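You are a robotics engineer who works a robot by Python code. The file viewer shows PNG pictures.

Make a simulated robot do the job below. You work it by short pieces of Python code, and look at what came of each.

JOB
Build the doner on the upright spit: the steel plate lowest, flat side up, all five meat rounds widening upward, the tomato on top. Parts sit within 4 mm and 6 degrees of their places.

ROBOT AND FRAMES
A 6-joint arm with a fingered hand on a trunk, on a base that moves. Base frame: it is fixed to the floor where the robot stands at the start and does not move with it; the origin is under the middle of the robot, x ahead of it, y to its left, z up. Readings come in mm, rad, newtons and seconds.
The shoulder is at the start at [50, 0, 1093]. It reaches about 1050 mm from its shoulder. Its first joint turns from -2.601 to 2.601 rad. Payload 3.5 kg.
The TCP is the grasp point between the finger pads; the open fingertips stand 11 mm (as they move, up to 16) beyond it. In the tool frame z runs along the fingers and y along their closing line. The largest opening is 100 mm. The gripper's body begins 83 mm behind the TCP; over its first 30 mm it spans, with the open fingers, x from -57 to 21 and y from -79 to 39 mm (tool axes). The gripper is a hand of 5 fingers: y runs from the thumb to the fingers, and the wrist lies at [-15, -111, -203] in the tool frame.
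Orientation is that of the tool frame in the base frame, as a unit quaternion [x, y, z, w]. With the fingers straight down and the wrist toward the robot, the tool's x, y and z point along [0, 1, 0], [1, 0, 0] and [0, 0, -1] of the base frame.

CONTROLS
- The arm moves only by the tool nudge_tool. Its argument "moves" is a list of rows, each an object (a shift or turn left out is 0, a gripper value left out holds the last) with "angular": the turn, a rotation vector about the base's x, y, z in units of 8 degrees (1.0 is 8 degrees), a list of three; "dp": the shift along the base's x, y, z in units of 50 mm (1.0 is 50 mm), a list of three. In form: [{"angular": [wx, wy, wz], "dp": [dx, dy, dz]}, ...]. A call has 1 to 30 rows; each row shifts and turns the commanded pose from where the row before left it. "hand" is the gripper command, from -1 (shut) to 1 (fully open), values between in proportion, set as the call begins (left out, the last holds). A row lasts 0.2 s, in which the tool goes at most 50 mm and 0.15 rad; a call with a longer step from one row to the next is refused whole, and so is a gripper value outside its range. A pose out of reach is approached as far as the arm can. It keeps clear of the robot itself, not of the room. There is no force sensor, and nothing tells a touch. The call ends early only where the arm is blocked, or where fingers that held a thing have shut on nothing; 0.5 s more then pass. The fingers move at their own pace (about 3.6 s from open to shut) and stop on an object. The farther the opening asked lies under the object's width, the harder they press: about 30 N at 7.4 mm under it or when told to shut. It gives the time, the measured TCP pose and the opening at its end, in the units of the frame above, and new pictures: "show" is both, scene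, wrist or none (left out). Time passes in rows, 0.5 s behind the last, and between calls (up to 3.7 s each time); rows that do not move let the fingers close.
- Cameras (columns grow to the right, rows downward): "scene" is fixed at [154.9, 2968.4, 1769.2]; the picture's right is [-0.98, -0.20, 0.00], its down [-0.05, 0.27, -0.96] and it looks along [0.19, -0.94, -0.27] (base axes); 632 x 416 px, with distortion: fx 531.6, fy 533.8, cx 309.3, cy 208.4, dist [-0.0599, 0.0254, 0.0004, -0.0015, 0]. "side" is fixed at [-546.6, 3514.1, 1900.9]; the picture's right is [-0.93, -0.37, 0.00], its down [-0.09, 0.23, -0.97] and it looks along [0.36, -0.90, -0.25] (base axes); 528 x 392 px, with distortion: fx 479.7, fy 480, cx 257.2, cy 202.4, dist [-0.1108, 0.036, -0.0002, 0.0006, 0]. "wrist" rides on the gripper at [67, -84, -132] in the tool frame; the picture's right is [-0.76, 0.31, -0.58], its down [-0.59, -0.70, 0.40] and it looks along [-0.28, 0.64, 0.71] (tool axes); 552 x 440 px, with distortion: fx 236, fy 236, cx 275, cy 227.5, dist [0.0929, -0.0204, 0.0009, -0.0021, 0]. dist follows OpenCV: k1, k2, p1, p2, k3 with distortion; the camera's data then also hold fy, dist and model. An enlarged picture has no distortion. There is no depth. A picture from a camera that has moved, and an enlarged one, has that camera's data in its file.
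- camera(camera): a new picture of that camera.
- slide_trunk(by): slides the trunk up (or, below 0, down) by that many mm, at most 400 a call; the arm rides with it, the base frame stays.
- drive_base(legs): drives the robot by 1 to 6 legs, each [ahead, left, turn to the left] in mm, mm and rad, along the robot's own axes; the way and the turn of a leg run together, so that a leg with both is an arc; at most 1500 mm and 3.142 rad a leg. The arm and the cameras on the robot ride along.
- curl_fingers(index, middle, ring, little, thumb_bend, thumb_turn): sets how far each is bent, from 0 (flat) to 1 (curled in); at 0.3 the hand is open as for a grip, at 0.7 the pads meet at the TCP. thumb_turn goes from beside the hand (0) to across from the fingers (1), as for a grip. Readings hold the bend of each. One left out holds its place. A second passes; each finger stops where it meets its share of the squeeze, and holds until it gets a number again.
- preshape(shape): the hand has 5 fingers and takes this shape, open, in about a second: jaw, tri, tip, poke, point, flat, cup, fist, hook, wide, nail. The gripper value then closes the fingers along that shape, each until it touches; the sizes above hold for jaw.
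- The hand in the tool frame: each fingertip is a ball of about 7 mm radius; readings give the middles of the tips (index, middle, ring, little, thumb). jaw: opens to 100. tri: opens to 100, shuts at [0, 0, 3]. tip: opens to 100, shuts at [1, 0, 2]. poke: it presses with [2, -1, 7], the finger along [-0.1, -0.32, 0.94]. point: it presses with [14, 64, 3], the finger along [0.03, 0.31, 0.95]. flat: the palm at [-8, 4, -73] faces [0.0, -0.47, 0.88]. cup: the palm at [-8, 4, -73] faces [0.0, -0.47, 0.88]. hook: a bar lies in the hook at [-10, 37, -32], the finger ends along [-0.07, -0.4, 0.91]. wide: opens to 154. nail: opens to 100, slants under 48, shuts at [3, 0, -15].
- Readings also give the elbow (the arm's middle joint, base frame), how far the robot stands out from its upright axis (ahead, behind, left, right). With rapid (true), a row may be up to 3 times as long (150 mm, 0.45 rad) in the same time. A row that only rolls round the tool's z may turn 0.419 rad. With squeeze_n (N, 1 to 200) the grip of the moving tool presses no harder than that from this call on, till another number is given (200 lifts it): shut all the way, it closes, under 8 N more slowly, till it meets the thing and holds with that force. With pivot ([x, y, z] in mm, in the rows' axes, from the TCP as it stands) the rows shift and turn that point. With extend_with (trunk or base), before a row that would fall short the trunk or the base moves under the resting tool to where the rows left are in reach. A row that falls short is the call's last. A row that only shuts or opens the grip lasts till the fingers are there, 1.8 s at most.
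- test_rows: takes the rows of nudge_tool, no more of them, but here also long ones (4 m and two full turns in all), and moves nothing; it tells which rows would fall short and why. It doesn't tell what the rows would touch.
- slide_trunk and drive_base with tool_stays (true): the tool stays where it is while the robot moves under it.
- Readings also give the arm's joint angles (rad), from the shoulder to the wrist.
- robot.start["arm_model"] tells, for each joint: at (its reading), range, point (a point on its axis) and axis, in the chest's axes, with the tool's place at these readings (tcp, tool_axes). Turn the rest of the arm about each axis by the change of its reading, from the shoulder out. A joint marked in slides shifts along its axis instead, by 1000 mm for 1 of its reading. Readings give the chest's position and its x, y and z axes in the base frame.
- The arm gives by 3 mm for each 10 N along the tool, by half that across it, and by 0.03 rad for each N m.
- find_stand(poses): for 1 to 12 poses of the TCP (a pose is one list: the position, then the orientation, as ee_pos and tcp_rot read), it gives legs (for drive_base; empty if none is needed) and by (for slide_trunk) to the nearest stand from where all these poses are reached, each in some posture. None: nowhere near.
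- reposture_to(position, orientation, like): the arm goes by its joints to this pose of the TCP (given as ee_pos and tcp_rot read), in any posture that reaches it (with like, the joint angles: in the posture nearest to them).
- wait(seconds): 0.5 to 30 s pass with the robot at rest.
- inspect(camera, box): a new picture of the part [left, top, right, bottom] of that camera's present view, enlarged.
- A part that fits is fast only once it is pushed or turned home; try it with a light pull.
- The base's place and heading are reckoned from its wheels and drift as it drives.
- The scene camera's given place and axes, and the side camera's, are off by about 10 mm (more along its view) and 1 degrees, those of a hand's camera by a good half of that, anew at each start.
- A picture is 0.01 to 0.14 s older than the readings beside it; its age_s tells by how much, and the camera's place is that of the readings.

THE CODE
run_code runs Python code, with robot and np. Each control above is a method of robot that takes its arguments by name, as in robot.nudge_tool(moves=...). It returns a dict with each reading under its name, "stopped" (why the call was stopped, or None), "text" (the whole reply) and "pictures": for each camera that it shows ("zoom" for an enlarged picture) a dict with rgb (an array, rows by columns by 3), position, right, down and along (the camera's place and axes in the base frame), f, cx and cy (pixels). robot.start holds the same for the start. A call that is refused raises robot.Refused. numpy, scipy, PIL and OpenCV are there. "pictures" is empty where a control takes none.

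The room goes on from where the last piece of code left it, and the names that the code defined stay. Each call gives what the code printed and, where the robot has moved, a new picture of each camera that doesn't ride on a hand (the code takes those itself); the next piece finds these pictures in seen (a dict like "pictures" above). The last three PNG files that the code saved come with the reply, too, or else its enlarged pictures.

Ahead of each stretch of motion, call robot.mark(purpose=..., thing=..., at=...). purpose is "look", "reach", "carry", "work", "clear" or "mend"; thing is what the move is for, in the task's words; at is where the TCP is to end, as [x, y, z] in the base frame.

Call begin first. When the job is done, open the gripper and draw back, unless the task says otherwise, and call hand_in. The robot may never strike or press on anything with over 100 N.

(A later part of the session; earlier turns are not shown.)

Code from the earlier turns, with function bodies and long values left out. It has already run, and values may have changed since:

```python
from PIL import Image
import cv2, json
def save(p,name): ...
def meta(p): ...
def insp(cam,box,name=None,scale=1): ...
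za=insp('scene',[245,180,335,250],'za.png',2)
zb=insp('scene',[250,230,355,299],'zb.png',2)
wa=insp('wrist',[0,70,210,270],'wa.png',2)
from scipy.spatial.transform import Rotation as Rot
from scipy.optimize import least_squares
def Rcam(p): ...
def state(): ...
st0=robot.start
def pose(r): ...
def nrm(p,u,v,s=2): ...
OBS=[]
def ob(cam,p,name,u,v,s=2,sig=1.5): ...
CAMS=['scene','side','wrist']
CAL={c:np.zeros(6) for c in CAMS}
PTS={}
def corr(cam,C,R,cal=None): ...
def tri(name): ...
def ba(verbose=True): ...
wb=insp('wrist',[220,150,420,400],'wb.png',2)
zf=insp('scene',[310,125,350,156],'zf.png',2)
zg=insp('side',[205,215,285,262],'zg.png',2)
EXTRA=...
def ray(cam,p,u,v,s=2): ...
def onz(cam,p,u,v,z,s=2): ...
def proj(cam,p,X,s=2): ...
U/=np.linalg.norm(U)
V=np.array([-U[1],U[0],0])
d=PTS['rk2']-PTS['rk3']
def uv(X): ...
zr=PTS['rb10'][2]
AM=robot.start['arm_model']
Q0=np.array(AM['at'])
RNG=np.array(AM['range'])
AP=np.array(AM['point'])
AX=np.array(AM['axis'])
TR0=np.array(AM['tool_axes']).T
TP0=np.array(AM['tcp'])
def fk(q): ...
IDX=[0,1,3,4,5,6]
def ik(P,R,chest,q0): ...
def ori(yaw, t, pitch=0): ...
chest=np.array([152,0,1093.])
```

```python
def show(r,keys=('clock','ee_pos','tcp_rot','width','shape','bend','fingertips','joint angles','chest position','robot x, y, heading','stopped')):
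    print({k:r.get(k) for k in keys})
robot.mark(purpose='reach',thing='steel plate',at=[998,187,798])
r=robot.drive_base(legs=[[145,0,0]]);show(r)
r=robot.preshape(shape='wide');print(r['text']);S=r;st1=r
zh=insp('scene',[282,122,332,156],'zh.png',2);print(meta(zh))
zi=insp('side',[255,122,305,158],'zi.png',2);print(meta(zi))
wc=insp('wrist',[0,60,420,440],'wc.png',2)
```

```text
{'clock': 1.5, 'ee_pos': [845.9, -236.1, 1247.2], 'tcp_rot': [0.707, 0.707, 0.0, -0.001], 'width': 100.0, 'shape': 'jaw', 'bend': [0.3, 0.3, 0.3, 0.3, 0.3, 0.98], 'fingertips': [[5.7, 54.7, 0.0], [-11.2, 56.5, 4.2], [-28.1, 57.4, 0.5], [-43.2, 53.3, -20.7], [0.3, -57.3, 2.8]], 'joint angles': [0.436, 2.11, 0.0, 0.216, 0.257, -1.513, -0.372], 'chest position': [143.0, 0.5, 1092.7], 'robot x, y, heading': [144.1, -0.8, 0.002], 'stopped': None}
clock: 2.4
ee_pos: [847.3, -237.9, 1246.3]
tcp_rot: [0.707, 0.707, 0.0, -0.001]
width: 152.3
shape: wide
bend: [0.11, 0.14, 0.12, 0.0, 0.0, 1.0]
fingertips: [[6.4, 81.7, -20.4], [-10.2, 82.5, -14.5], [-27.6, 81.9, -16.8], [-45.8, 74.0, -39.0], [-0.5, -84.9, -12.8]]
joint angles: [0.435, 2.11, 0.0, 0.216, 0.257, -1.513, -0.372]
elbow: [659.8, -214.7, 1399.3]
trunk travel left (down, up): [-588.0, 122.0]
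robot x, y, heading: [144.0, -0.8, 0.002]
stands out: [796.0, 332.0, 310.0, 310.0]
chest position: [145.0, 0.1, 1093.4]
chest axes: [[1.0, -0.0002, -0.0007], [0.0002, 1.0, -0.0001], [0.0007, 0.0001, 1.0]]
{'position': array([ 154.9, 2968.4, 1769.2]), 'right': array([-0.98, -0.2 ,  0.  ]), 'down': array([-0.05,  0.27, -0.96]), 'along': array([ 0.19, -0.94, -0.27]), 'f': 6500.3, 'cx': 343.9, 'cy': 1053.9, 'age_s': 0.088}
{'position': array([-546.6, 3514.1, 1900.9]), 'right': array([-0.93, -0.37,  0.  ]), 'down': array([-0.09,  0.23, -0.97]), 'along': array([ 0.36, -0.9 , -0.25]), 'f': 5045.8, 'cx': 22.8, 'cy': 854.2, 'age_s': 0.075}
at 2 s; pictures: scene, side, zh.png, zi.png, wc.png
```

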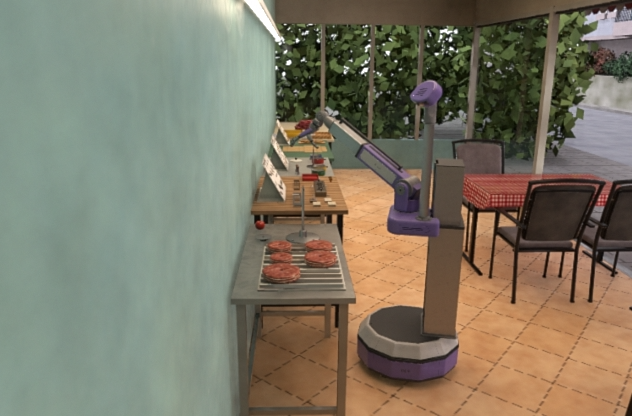

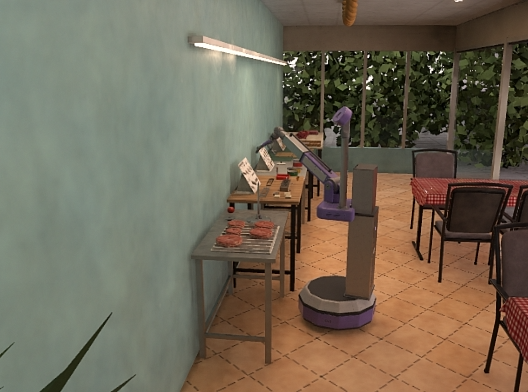

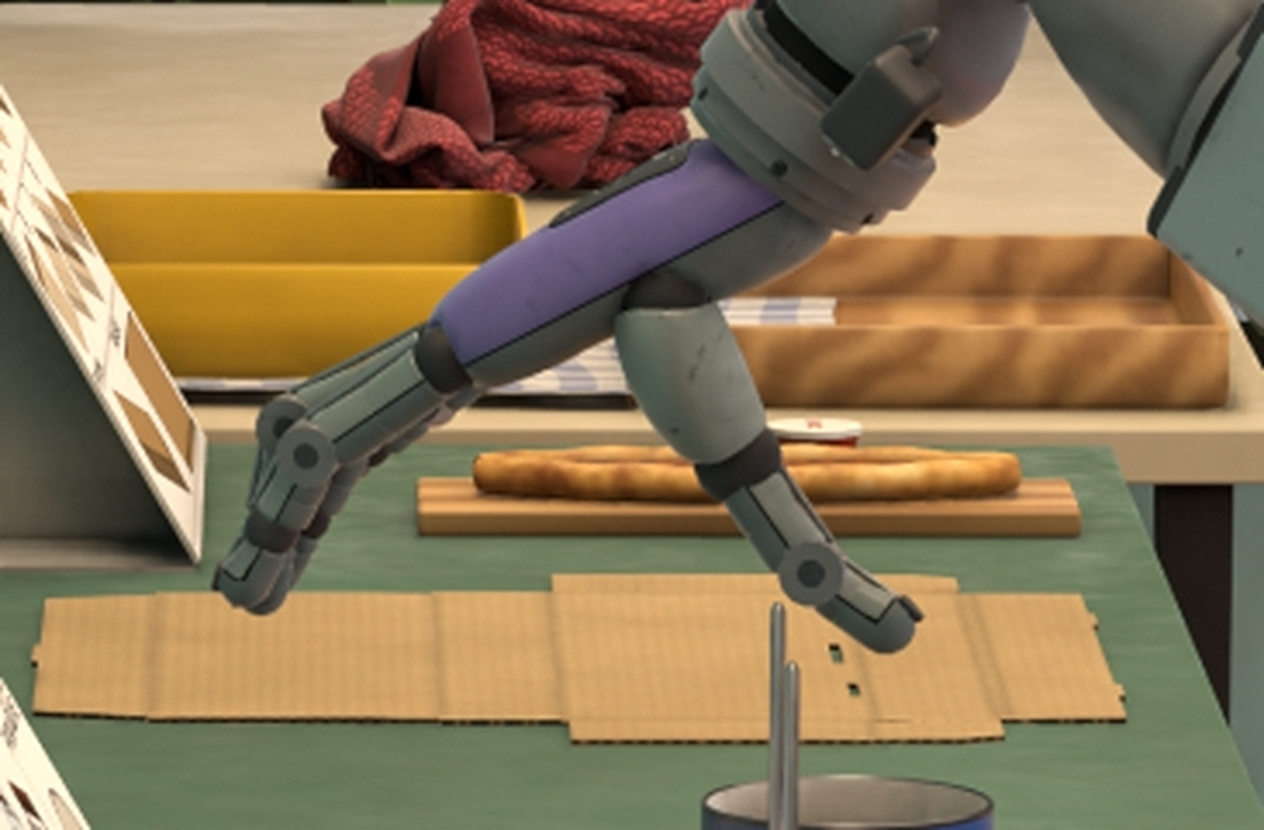

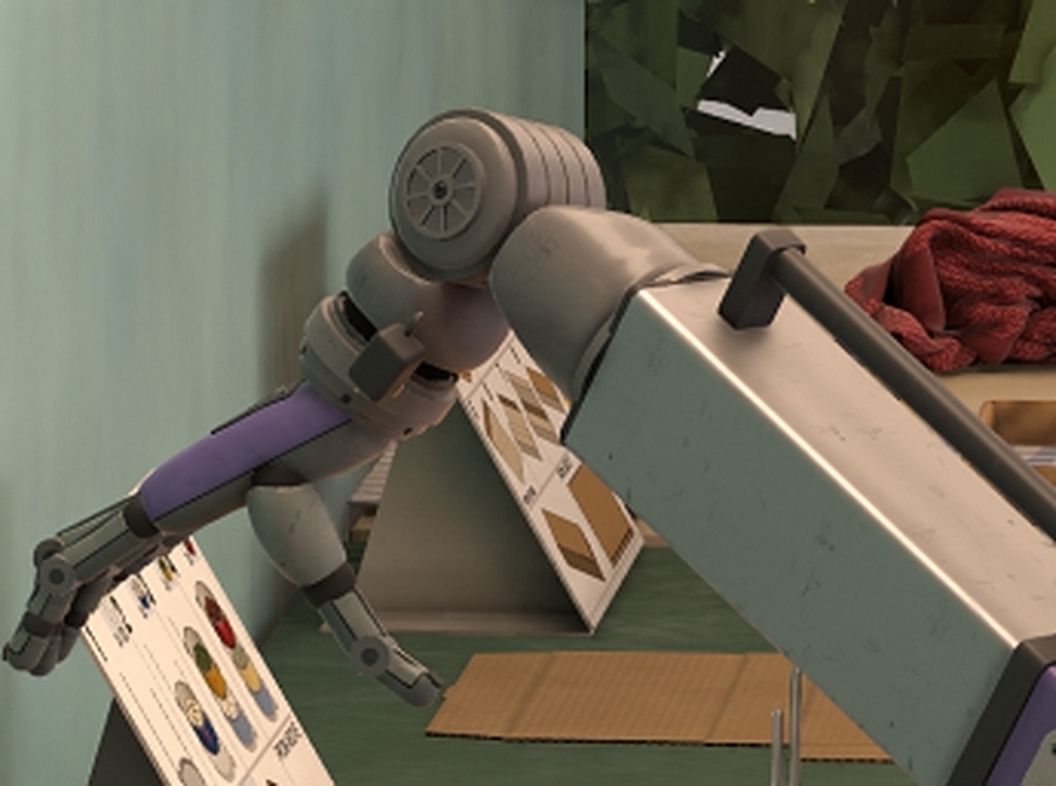

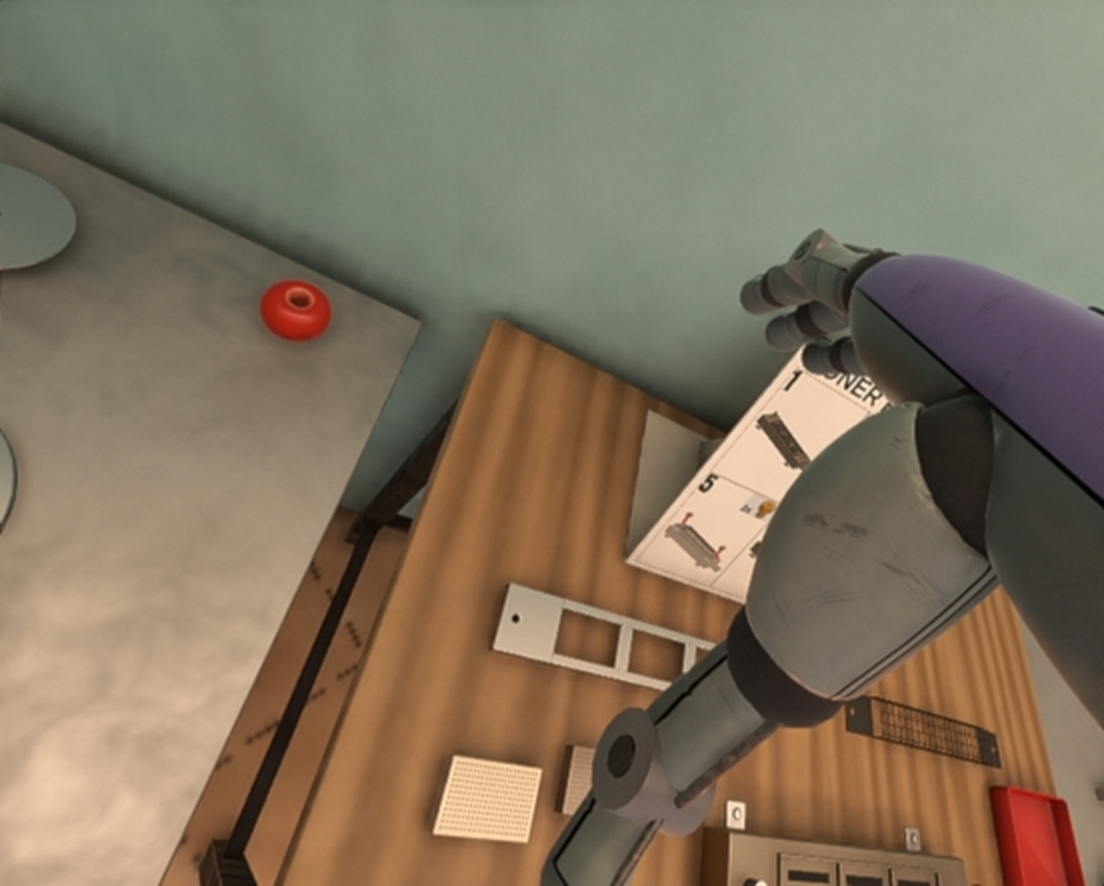

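```python
from scipy.spatial.transform import Slerp
from scipy.ndimage import gaussian_filter1d
def make_rows(P,R,wps,v=40,w=.13,blend=25,acc=None):
    Ps=[np.array(P,float)];Rs=[R]
    for p,r in wps: Ps.append(np.array(p,float));Rs.append(Rs[-1] if r is None else r)
    rr=Rot.from_matrix(np.array(Rs));k=v/w
    L=np.r_[0,np.cumsum([max(np.linalg.norm(Ps[i+1]-Ps[i]),k*(rr[i+1]*rr[i].inv()).magnitude(),1e-3) for i in range(len(Ps)-1)])]
    N=600;s=np.linspace(0,L[-1],N);X=np.array([np.interp(s,L,np.array(Ps)[:,j]) for j in range(3)]).T
    Q=Slerp(L,rr)(np.clip(s,0,L[-1])).as_quat()
    for i in range(1,N):
        if Q[i]@Q[i-1]<0:Q[i]*=-1
    A=np.c_[X,Q]
    if len(wps)>1 and blend>0:
        E=np.r_[2*A[0]-A[:0:-1],A,2*A[-1]-A[-2::-1]];A=gaussian_filter1d(E,blend/(L[-1]/N),axis=0)[N-1:2*N-1]
    acc=acc or v/2.5
    for n in range(1,200):
        st=np.minimum(v,acc*np.minimum(np.arange(n)+1,n-np.arange(n)))
        if st.sum()>=L[-1]:break
    ss=np.r_[0,np.cumsum(st*L[-1]/st.sum())]
    B=np.array([np.interp(ss,s,A[:,j]) for j in range(7)]).T;ro=Rot.from_quat(B[:,3:])
    rows=[{'dp':((B[i+1,:3]-B[i,:3])/50).tolist(),'angular':((ro[i+1]*ro[i].inv()).as_rotvec()/np.radians(8)).tolist()} for i in range(n)]
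    return rows,B
CMD=[np.array([846.3,-236.8,1246.6]),ori(0,0)]
def go(wps,test=False,v=40,w=.13,blend=25,acc=None,**kw):
    global S
    rows,B=make_rows(CMD[0],CMD[1],wps,v,w,blend,acc)
    if test:
        print(len(rows),robot.test_rows(moves=rows[:30])['text']);return rows,B
    for i in range(0,len(rows),30):
        S=robot.nudge_tool(moves=rows[i:i+30],**kw)
        if S['stopped']: print('STOPPED',S['text']);break
    CMD[0]=B[-1,:3];CMD[1]=Rot.from_quat(B[-1,3:]).as_matrix();rep()
    if S['stopped']: CMD[:]=pose(S)
def rep():
    P,R=pose(S);print('t',S['clock'],'pos',P,'err',P-CMD[0],np.degrees(Rot.from_matrix(R@CMD[1].T).as_rotvec()),'w',S['width'],'q',S['joint angles'],'chest',S['chest position']);print('  tips',S['fingertips'],S['bend'])
def hv(wd,mx=154): return float(np.clip(2*wd/mx-1,-1,1))
RG=ori(-80,27,4)
rows,B=go([([880,190,1150],RG)],test=True)
q=np.array(S['joint angles']);chest=np.array([144,0,1093.])
for b in B:
    q,m,pts=ik(b[:3],Rot.from_quat(b[3:]).as_matrix(),chest,q);print(b[:3],q,m.min().round(3))
```

```text
13 every row is in reach
fingertips at the last pose, as now bent (base frame): [[891.0, 109.0, 1177.0], [879.0, 105.0, 1165.0], [863.0, 103.0, 1159.0], [836.0, 107.0, 1170.0], [860.0, 273.0, 1157.0]]
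[ 846.3 -236.8 1246.6] [ 0.43  2.11  0.    0.22  0.26 -1.51 -0.37] 0.116
[ 847.48 -221.82 1243.21] [ 0.41  2.11  0.    0.21  0.23 -1.49 -0.3 ] 0.127
[ 849.85 -191.87 1236.43] [ 0.35  2.11  0.    0.19  0.16 -1.44 -0.16] 0.146
[ 852.8  -154.44 1227.96] [ 0.28  2.11  0.    0.16  0.07 -1.4   0.02] 0.163
[ 855.76 -117.   1219.48] [ 0.19  2.1   0.    0.15 -0.04 -1.36  0.22] 0.145
[ 858.72  -79.56 1211.01] [ 0.11  2.09  0.    0.13 -0.16 -1.34  0.42] 0.132
[ 861.67  -42.12 1202.54] [ 0.01  2.07  0.    0.12 -0.28 -1.34  0.63] 0.123
[ 864.63   -4.68 1194.06] [-0.08  2.05  0.    0.12 -0.4  -1.35  0.84] 0.12
[ 867.58   32.76 1185.59] [-0.17  2.03  0.    0.12 -0.52 -1.38  1.05] 0.123
[ 870.54   70.2  1177.12] [-0.25  2.    0.    0.13 -0.62 -1.43  1.25] 0.131
[ 873.5   107.64 1168.64] [-0.33  1.97  0.    0.14 -0.7  -1.49  1.45] 0.145
[ 876.45  145.07 1160.17] [-0.4   1.94  0.    0.16 -0.77 -1.56  1.63] 0.164
[ 878.82  175.02 1153.39] [-0.46  1.92  0.    0.18 -0.8  -1.62  1.77] 0.15
[ 880.  190. 1150.] [-0.48  1.91  0.    0.19 -0.82 -1.65  1.84] 0.14
at 2 s; pictures: scene, side
```

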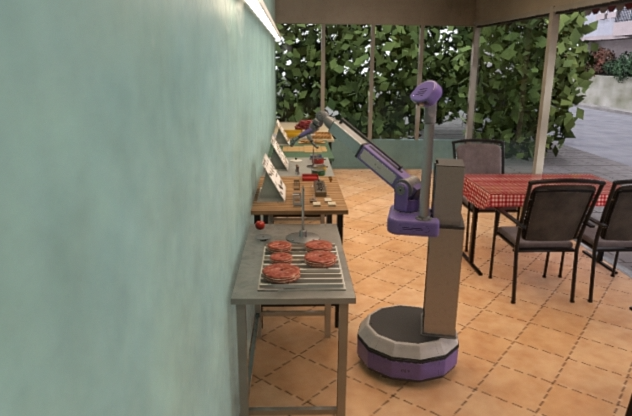

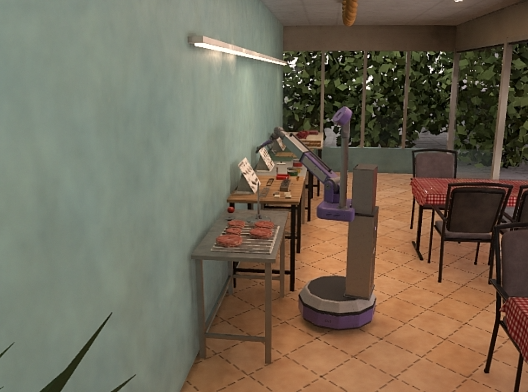

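```python
go([([785,160,1170],RG)],hand=hv(120),show='wrist')
def savep(p,name,scale=2):
    im=Image.fromarray(np.asarray(p['rgb']).astype(np.uint8));im.resize((im.width*scale,im.height*scale),Image.LANCZOS).save(name)
w2=S['pictures']['wrist'];st2=S;savep(w2,'w2.png');print(meta(w2))
for n in ['tip','root','plate','tom','b1','b2','b3','tc','wc','m2']: print(n,proj('wrist',w2,PTS[n]))
```

```text
t 6.0 pos [ 784.3  158.9 1173.4] err [-0.7 -1.1  3.4] [-0.23  0.02  0.2 ] w 121.5 q [-0.51, 2.002, 0.0, 0.106, -0.84, -1.731, 1.787] chest [144.5, 0.4, 1092.8]
  tips [[5.8, 66.0, -5.7], [-11.6, 67.3, -1.9], [-28.4, 66.1, -5.3], [-43.1, 63.1, -26.9], [-0.3, -68.1, -2.9]] [0.25, 0.24, 0.24, 0.18, 0.0, 1.0]
{'position': array([ 768. ,  252.9, 1312.3]), 'right': array([-0.87, -0.45,  0.2 ]), 'down': array([-0.46,  0.58, -0.67]), 'along': array([ 0.19, -0.67, -0.71]), 'f': 236.0, 'cx': 275.0, 'cy': 227.5, 'fy': 236.0, 'dist': array([ 0.09, -0.02,  0.  , -0.  ,  0.  ]), 'model': 'radial', 'age_s': 0.085}
tip [[574.96 554.59]]
root [[508.52 706.78]]
plate [[254.06 676.43]]
tom [[351.3  481.43]]
b1 [[468.99 639.67]]
b2 [[573.78 675.96]]
b3 [[417.2  772.85]]
tc [[350.33 435.14]]
wc [[369.38 372.23]]
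m2 [[  79.73 1223.72]]
at 6 s; pictures: scene, side, w2.png
```

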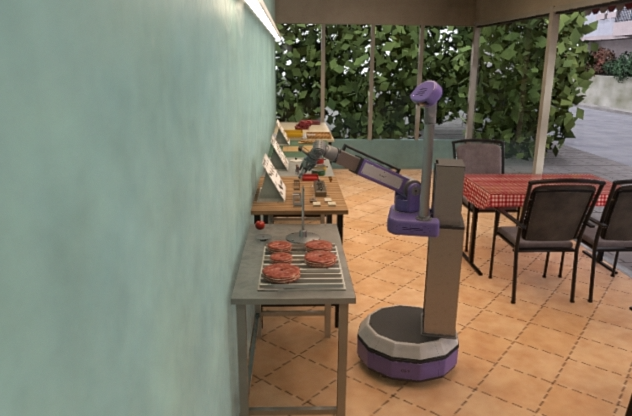

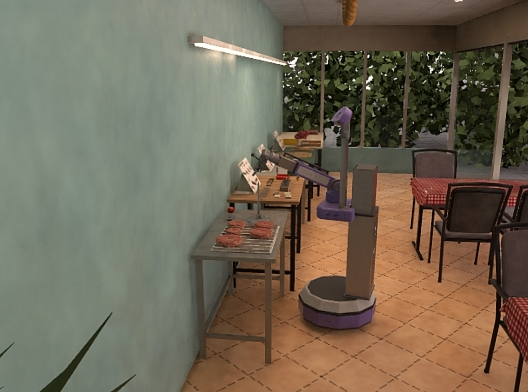

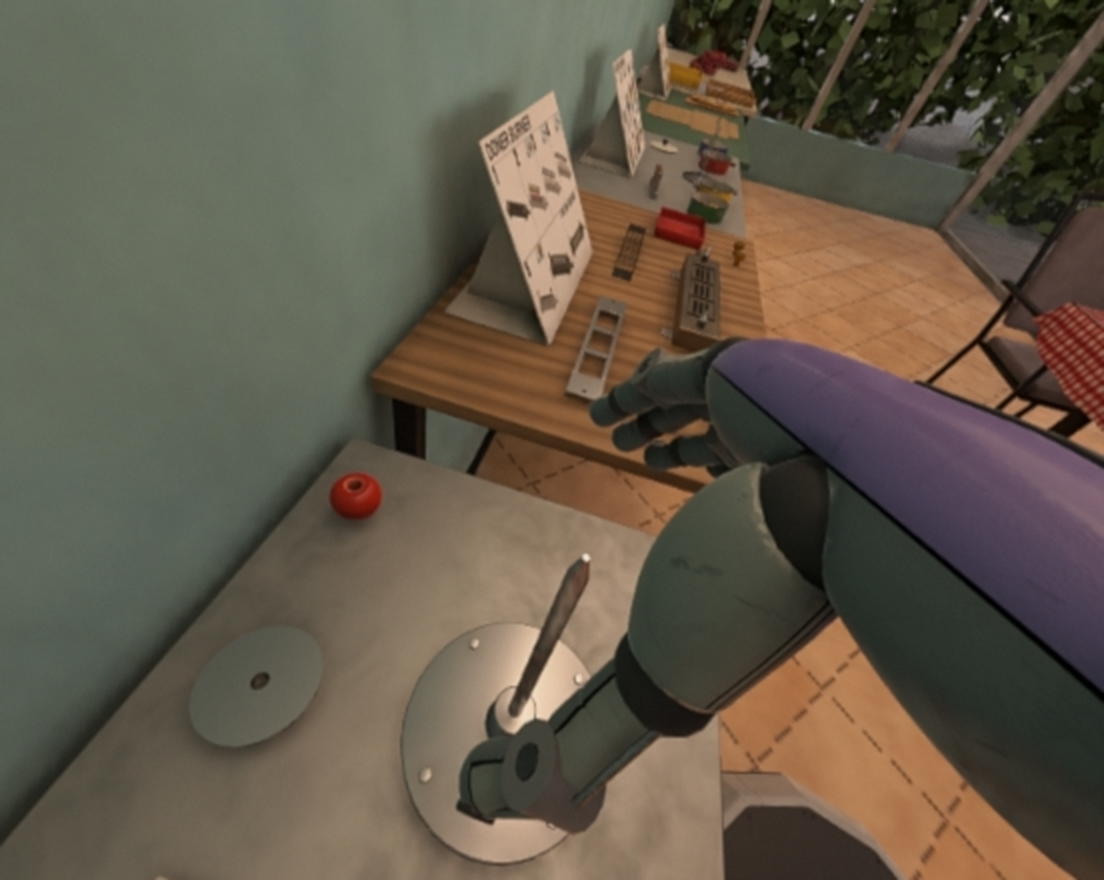

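```python
w2a=insp('wrist',[190,185,400,430],'a.png',2)
w2b=insp('wrist',[80,170,260,380],'b.png',2)
s2=insp('scene',[285,140,335,190]);d2=insp('side',[240,140,295,195])
def pair(ps,name,scale=2):
    ims=[Image.fromarray(np.asarray(p['rgb']).astype(np.uint8)) for p in ps];ims=[i.resize((i.width*scale,i.height*scale),Image.LANCZOS) for i in ims]
    o=Image.new('RGB',(max(i.width for i in ims),sum(i.height for i in ims)));y=0
    for i in ims:o.paste(i,(0,y));y+=i.height
    o.save(name)
savep(s2,'c.png')
```

```text
at 6 s; pictures: a.png, b.png, c.png
```

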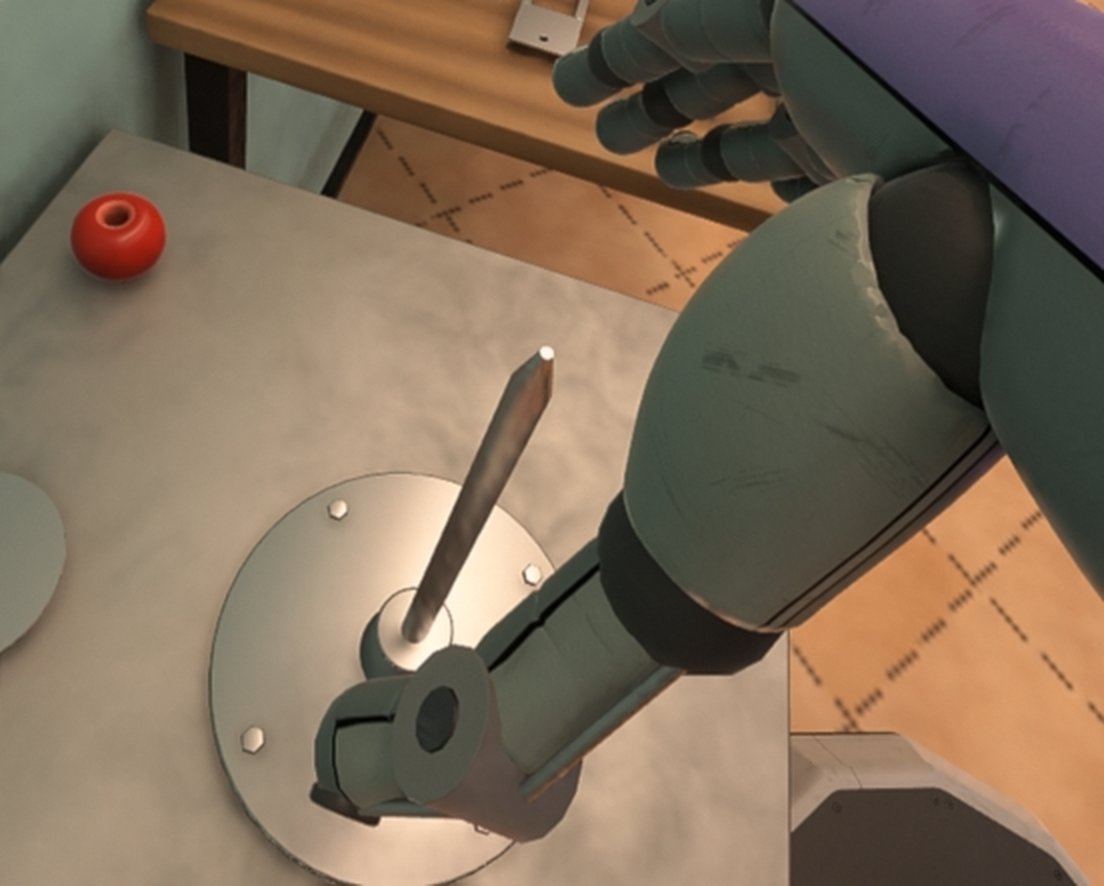

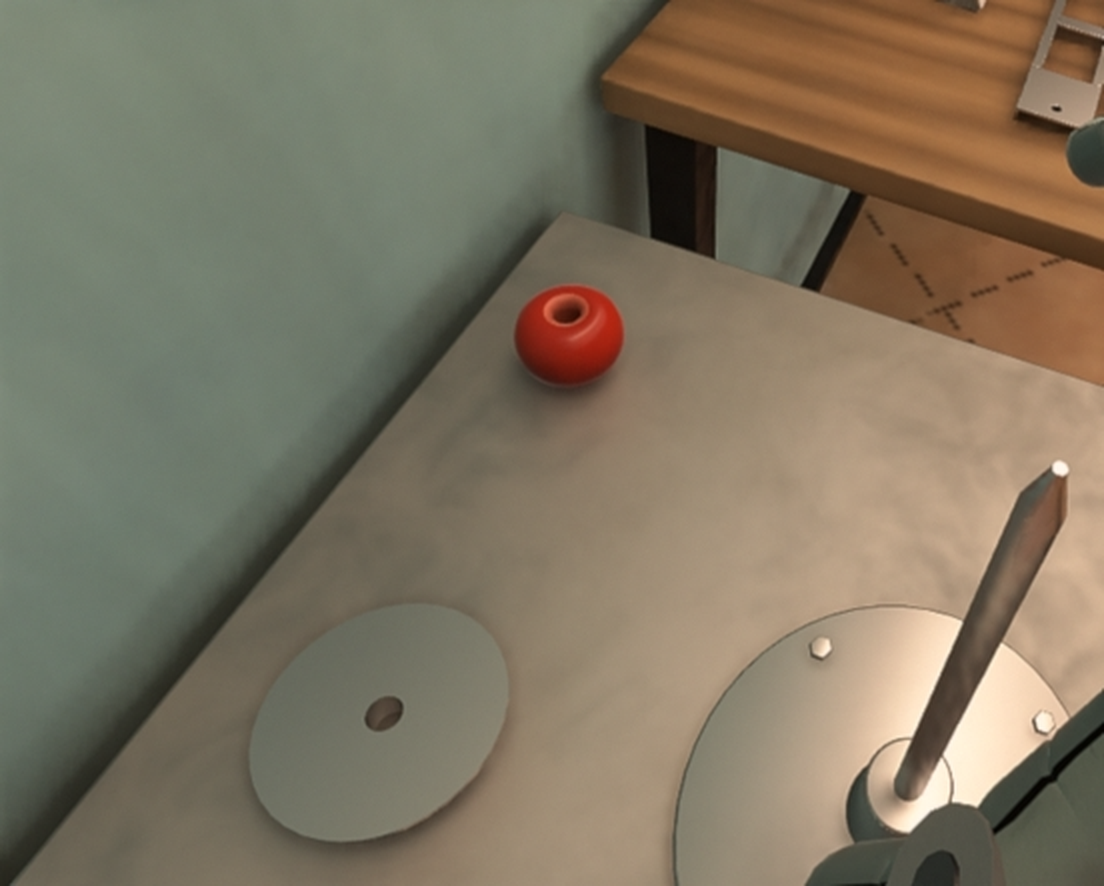

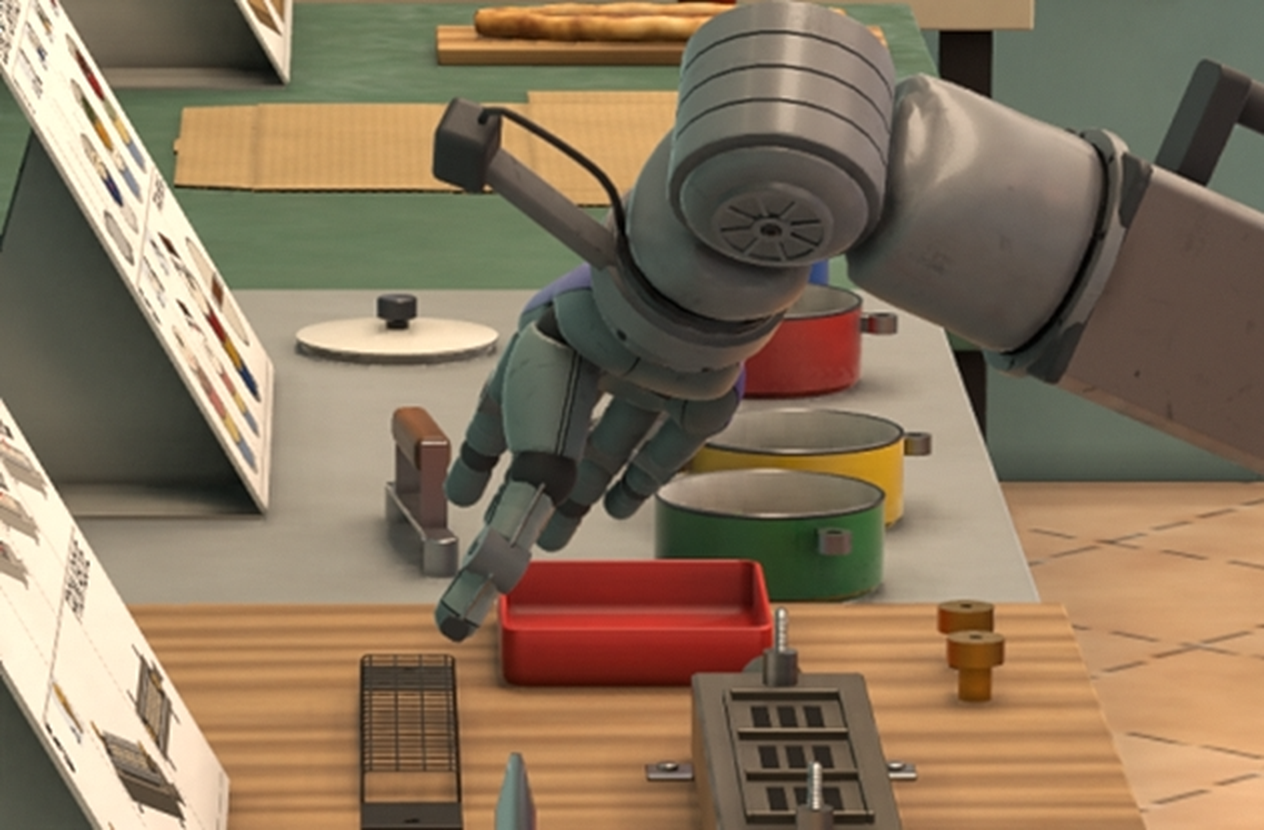

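```python
from scipy.sparse import lil_matrix
# observations: (cam,C,R,name,xy,sig,group)
OB=[o+(('g0' if o[0]=='wrist' else None),) for o in OBS]
GR={'g0':pose(st0),'g1':pose(st1),'g2':pose(st2)};GD={}
TOOLP={'th0':('g0',np.array(st0['fingertips'][4])),'ix0':('g0',np.array(st0['fingertips'][0]))}
def ob(cam,p,name,u,v,g=None,s=2,sig=1.5):
    xy=nrm(p,u,v,s)
    if 'dist' in p: xy=cv2.undistortPointsIter(xy.reshape(1,1,2),np.eye(3),np.array(p['dist']),None,None,(3,100,1e-10)).ravel()
    OB.append((cam,np.array(p['position'],float),Rcam(p),name,xy,sig/s/p['f'],g))
def tp(name,g,st,i): TOOLP[name]=(g,np.array(st['fingertips'][i]))
for n,c in [('tip',(546,353)),('b1',(338,509)),('b2',(532,574)),('b3',(252,740)),('root',(415,630))]: ob('wrist',w2a,n,*c,g='g2')
for n,c in [('plate',(384,713)),('tom',(566,309)),('tc',(561,212)),('wc',(601,77))]: ob('wrist',w2b,n,*c,g='g2')
for n,c in [('tom',(300,296)),('tc',(421,321)),('wc',(496,319))]: ob('wrist',wc,n,*c,g='g1')
ob('wrist',wc,'fh',515,618,g='g1');ob('wrist',w2b,'fh',1057,108,g='g2');ob('wrist',wa,'fh',1081,866,g='g0');ob('scene',za,'fh',717,287);PTS['fh']=onz('wrist',wc,515,618,855)
tp('ix2','g2',st2,0);tp('mi2','g2',st2,1);tp('ri2','g2',st2,2);tp('li2','g2',st2,3);tp('th2','g2',st2,4)
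ob('wrist',w2a,'ix2',579,81,g='g2',sig=4);ob('wrist',w2a,'mi2',621,129,g='g2',sig=4);ob('wrist',w2a,'ri2',679,165,g='g2',sig=4)
ob('scene',s2,'ix2',465,487,sig=3);ob('scene',s2,'th2',457,618,sig=3);ob('scene',s2,'ri2',552,531,sig=3);ob('scene',s2,'li2',622,501,sig=3)
tp('th1','g1',st1,4);tp('ix1','g1',st1,0);ob('scene',zh,'th1',886,624,sig=4);ob('scene',zh,'ix1',246,578,sig=5);ob('side',zi,'th1',421,689,sig=4);ob('wrist',wc,'ix1',758,297,g='g1',sig=3)
def ba(verbose=True,only=None):
    names=sorted({o[3] for o in OB}-set(TOOLP));gs=list(GR);n0=18+6*len(gs)
    x0=np.r_[np.concatenate([CAL[c] for c in CAMS]),np.concatenate([GD.get(g,np.zeros(6)) for g in gs]),np.concatenate([PTS[n] for n in names])]
    def un(x):
        cal={c:x[6*i:6*i+6] for i,c in enumerate(CAMS)};G={g:x[18+6*i:24+6*i] for i,g in enumerate(gs)}
        return cal,G,{n:x[n0+3*i:n0+3+3*i] for i,n in enumerate(names)}
    def f(x):
        cal,G,P=un(x);r=[]
        RR={c:cv2.Rodrigues(cal[c][3:])[0] for c in CAMS};RGm={g:cv2.Rodrigues(G[g][3:])[0] for g in gs}
        for n,(g,p) in TOOLP.items(): P[n]=GR[g][0]+G[g][:3]+RGm[g]@GR[g][1]@p
        for cam,C,R,n,xy,s,g in OB:
            if g: C=GR[g][0]+G[g][:3]+RGm[g]@(C-GR[g][0]);R=RGm[g]@R
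            q=RR[cam].T@(R.T@(P[n]-C)-cal[cam][:3]);r+=list((q[:2]/q[2]-xy)/s)
        for c in CAMS:
            k=.6 if c=='wrist' else 1
            r+=list(cal[c][:3]/(4 if c=='wrist' else 15))+list(cal[c][3:]/(.012*k))
        for g in gs: r+=list(G[g]/(np.array([8,8,1,.002,.002,.01]) if g=='g0' else np.array([.8,.8,.8,.002,.002,.002])))
        for e in EXTRA: r+=list(np.atleast_1d(e(P)))
        return np.array(r)
    s=least_squares(f,x0,x_scale='jac');cal,G,P=un(s.x);CAL.update(cal);PTS.update(P);GD.update(G)
    sd=np.sqrt(np.diag(np.linalg.inv(s.jac.T@s.jac)))
    if verbose:
        for i,c in enumerate(CAMS): print(c,cal[c][:3],np.degrees(cal[c][3:]),'sd',sd[6*i:6*i+3],np.degrees(sd[6*i+3:6*i+6]))
        for g in gs: print(g,G[g][:3],np.degrees(G[g][3:]))
        for i,n in enumerate(names):
            if only is None or n in only: print(n,P[n],sd[n0+3*i:n0+3+3*i])
        r=s.fun[:2*len(OB)].reshape(-1,2);print('rms',np.sqrt((r**2).mean()),[(o[0],o[3],x.round(1).tolist()) for o,x in zip(OB,r) if abs(x).max()>2])
ba()
for st in (st0,st1,st2):
    p,R,_=fk(np.array(st['joint angles']));P,Rm=pose(st);print(P-p,np.degrees(Rot.from_matrix(Rm@R.T).as_rotvec()))
```

```text
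scene [  3.34 -10.87  -8.6 ] [ 0.2  -0.26 -0.39] sd [6.63 6.   8.1 ] [0.11 0.12 0.11]
side [ 14.25 -11.04  10.9 ] [-0.71  0.08  0.43] sd [8.76 7.2  9.96] [0.11 0.13 0.11]
wrist [-2.45 -1.87 -1.06] [0.03 0.09 0.04] sd [0.84 0.72 1.64] [0.13 0.14 0.15]
g0 [-2.03 -1.06  0.28] [-0.   -0.01  0.18]
g1 [-0.25 -0.28 -0.28] [-0.07  0.06  0.02]
g2 [0.31 0.33 0.04] [-0.03 -0.07 -0.05]
b1 [850.02  59.3  793.22] [1.06 1.42 1.44]
b2 [734.48  31.82 793.24] [1.05 1.51 1.44]
b3 [822.59 175.07 793.19] [1.11 1.46 1.45]
fh [ 913.19 -332.42  863.2 ] [1.24 1.65 1.73]
m1 [789.83 563.54 840.68] [2.84 6.78 2.83]
m2 [841.01 399.13 841.15] [2.64 6.49 2.63]
m3 [640.48 345.02 840.09] [2.15 6.3  2.48]
m4 [599.7  519.38 840.06] [2.37 6.59 2.7 ]
m5 [742.98 739.41 840.64] [3.2  7.55 3.27]
plate [993.65 188.72 804.67] [1.21 1.4  1.58]
rb1 [569.05 234.26 806.93] [2.19 7.6  2.92]
rb10 [445.6  760.39 806.9 ] [2.57 6.67 2.93]
rb10f [814.97 846.97 806.92] [3.39 6.72 2.96]
rk1 [820.37 866.26 788.87] [3.45 6.7  3.02]
rk2 [432.42 774.56 788.82] [2.6  6.66 2.99]
rk3 [563.66 215.2  788.83] [2.19 7.67 2.98]
root [778.4  103.48 831.16] [0.96 1.39 1.44]
tc [1164.2  -100.34  780.56] [1.44 1.54 1.82]
tc2 [ 631.69 -224.63  780.61] [1.32 4.59 1.86]
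tip [ 778.43  103.37 1095.97] [0.86 1.36 1.03]
tom [1073.87  -12.19  828.32] [1.22 1.36 1.61]
wc [1180.52 -164.43  848.9 ] [1.47 1.59 1.75]
rms 0.3587304886755542 []
[   3.12    0.49 1091.62] [0.02 0.11 0.05]
[ 145.51   -1.14 1091.05] [ 0.11  0.1  -0.07]
[ 144.66    2.21 1092.99] [-0.06  0.16  0.03]
at 6 s; pictures: none, as the robot has not moved
```

```python
RG=ori(-80,24,2)
pl=PTS['plate']
go([([950,186,1130],RG),([pl[0],pl[1],1000],None),([pl[0],pl[1],850],None)],blend=40,show='wrist')
st3=S;w3=S['pictures']['wrist']
w3a=insp('wrist',[150,190,380,430],'a.png',2)
s3=insp('scene',[240,205,310,251],'b.png',2);d3=insp('side',[208,190,268,235],'c.png',2)
print(proj('wrist',w3a,pl))
```

```text
t 9.7 pos [994.5 188.2 850.7] err [ 0.85 -0.52  0.7 ] [-0.15 -0.06  0.1 ] w 121.5 q [-0.396, 1.482, 0.0, 0.265, -0.784, -1.326, 2.063] chest [144.8, 0.6, 1093.2]
  tips [[5.8, 66.0, -5.7], [-11.6, 67.3, -1.9], [-28.4, 66.1, -5.3], [-43.1, 63.1, -26.9], [-0.3, -68.1, -2.9]] [0.25, 0.24, 0.24, 0.18, 0.0, 1.0]
[[556.48 435.56]]
at 10 s; pictures: scene, side, a.png, b.png, c.png
```

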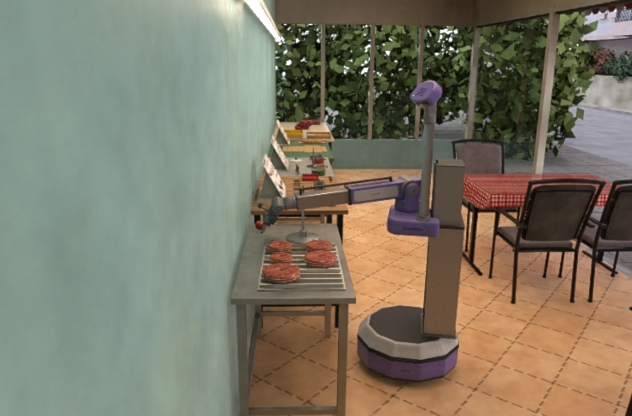

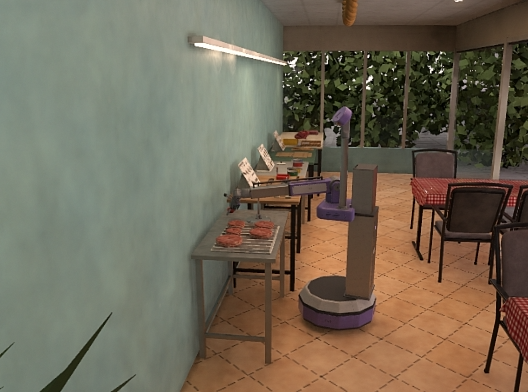

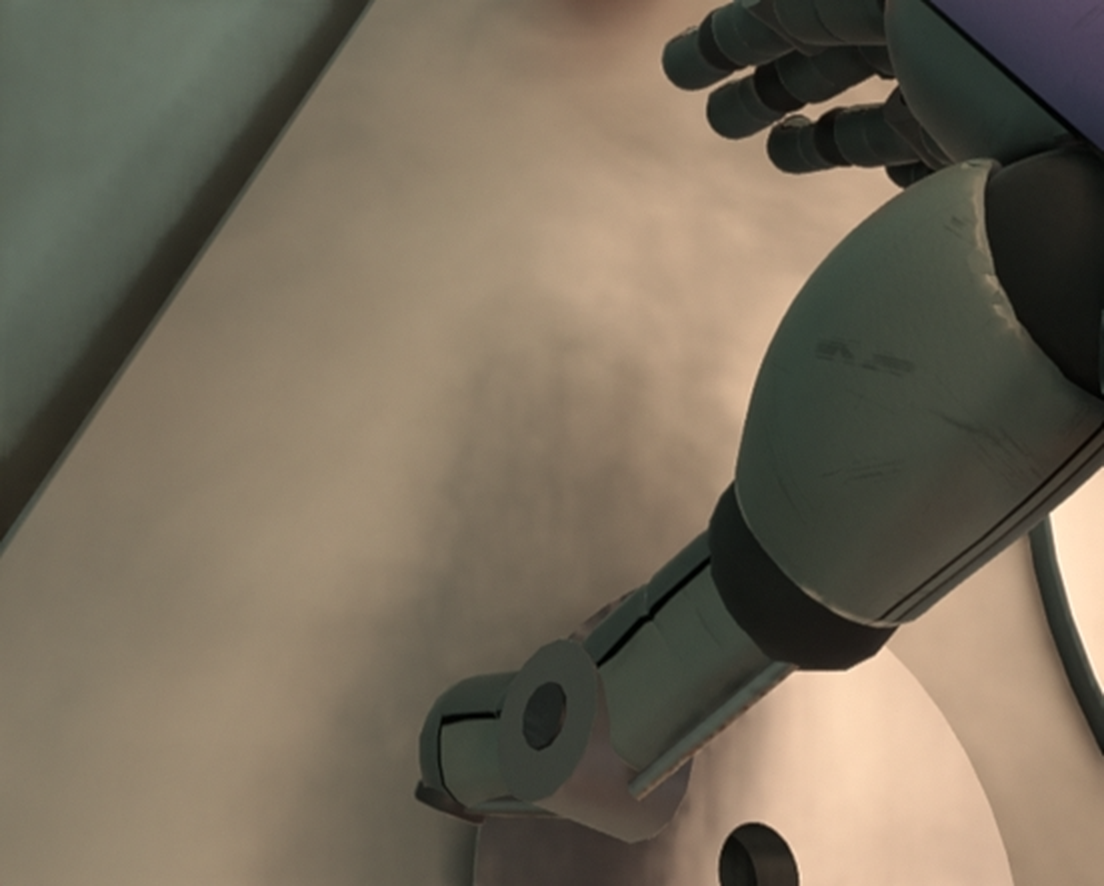

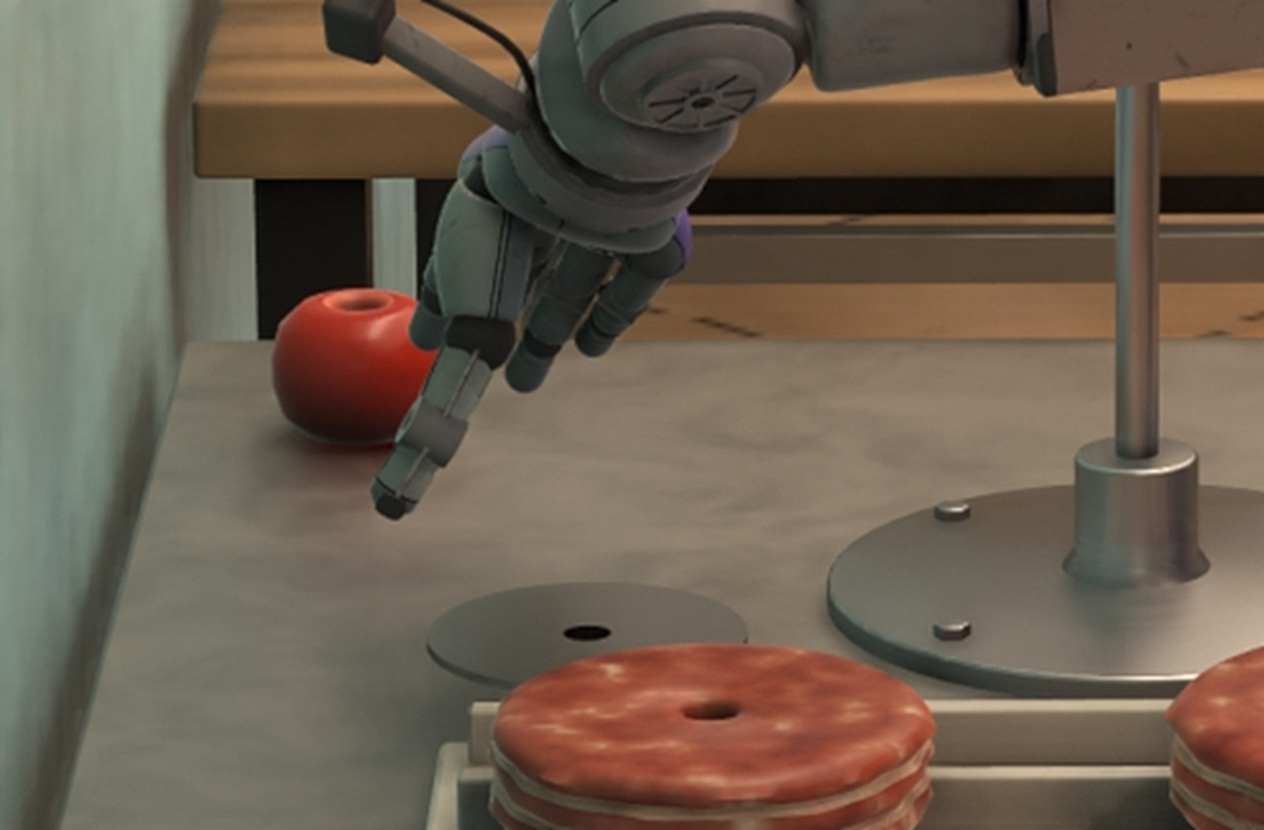

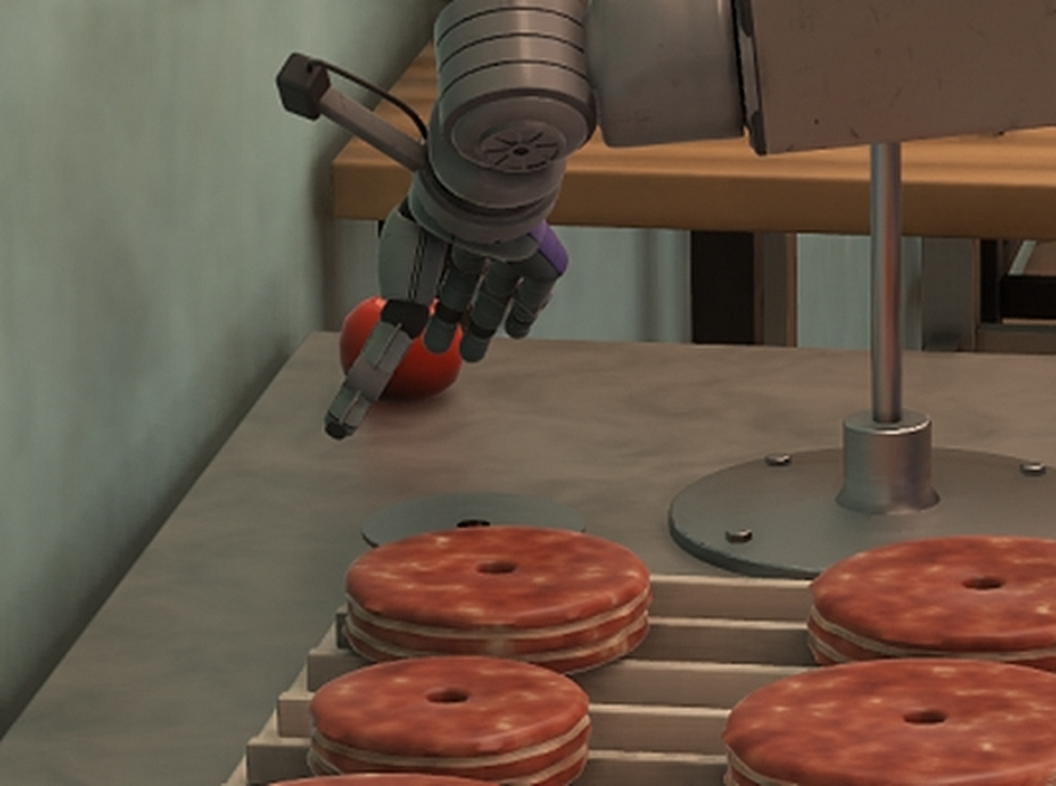

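```python
w3b=insp('wrist',[200,300,420,440],'a.png',2)
from PIL import ImageDraw
def circ(c,r,n=72,nv=None):
    a=np.linspace(0,2*np.pi,n+1);X=np.c_[r*np.cos(a),r*np.sin(a),0*a]
    if nv is not None:
        nv=np.array(nv)/np.linalg.norm(nv);e1=np.cross([0,1,0],nv);e1/=np.linalg.norm(e1);X=X@np.array([e1,np.cross(nv,e1),nv])
    return X+c
def over(cam,p,name,curves=(),pts=(),s=2):
    im=Image.fromarray(np.asarray(p['rgb']).astype(np.uint8));im=im.resize((im.width*s,im.height*s),Image.LANCZOS);d=ImageDraw.Draw(im)
    for c in curves:
        for u,v in proj(cam,p,c,s): d.ellipse([u-1,v-1,u+1,v+1],fill=(0,255,0))
    for X in pts:
        u,v=proj(cam,p,X,s)[0];d.line([u-6,v,u+6,v],fill=(255,255,0));d.line([u,v-6,u,v+6],fill=(255,255,0))
    im.save(name)
RAD={'plate':50,'m1':57,'m2':65,'m3':73,'m4':81,'m5':89}
s3b=insp('scene',[245,212,355,292]);over('scene',s3b,'b.png',[circ(PTS[n],RAD[n]) for n in RAD],[PTS[n] for n in PTS if n not in TOOLP])
over('wrist',w3,'c.png',[],[PTS[n] for n in ['tom','tc','wc','plate','fh']])
print(onz('scene',s3,587,632,804.7),onz('side',d3,473,524,804.7),onz('wrist',w3a,759,872,804.7))
```

```text
[924.54 237.84 804.7 ] [924.7  237.49 804.7 ] [925.23 237.46 804.7 ]
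at 10 s; pictures: a.png, b.png, c.png
```

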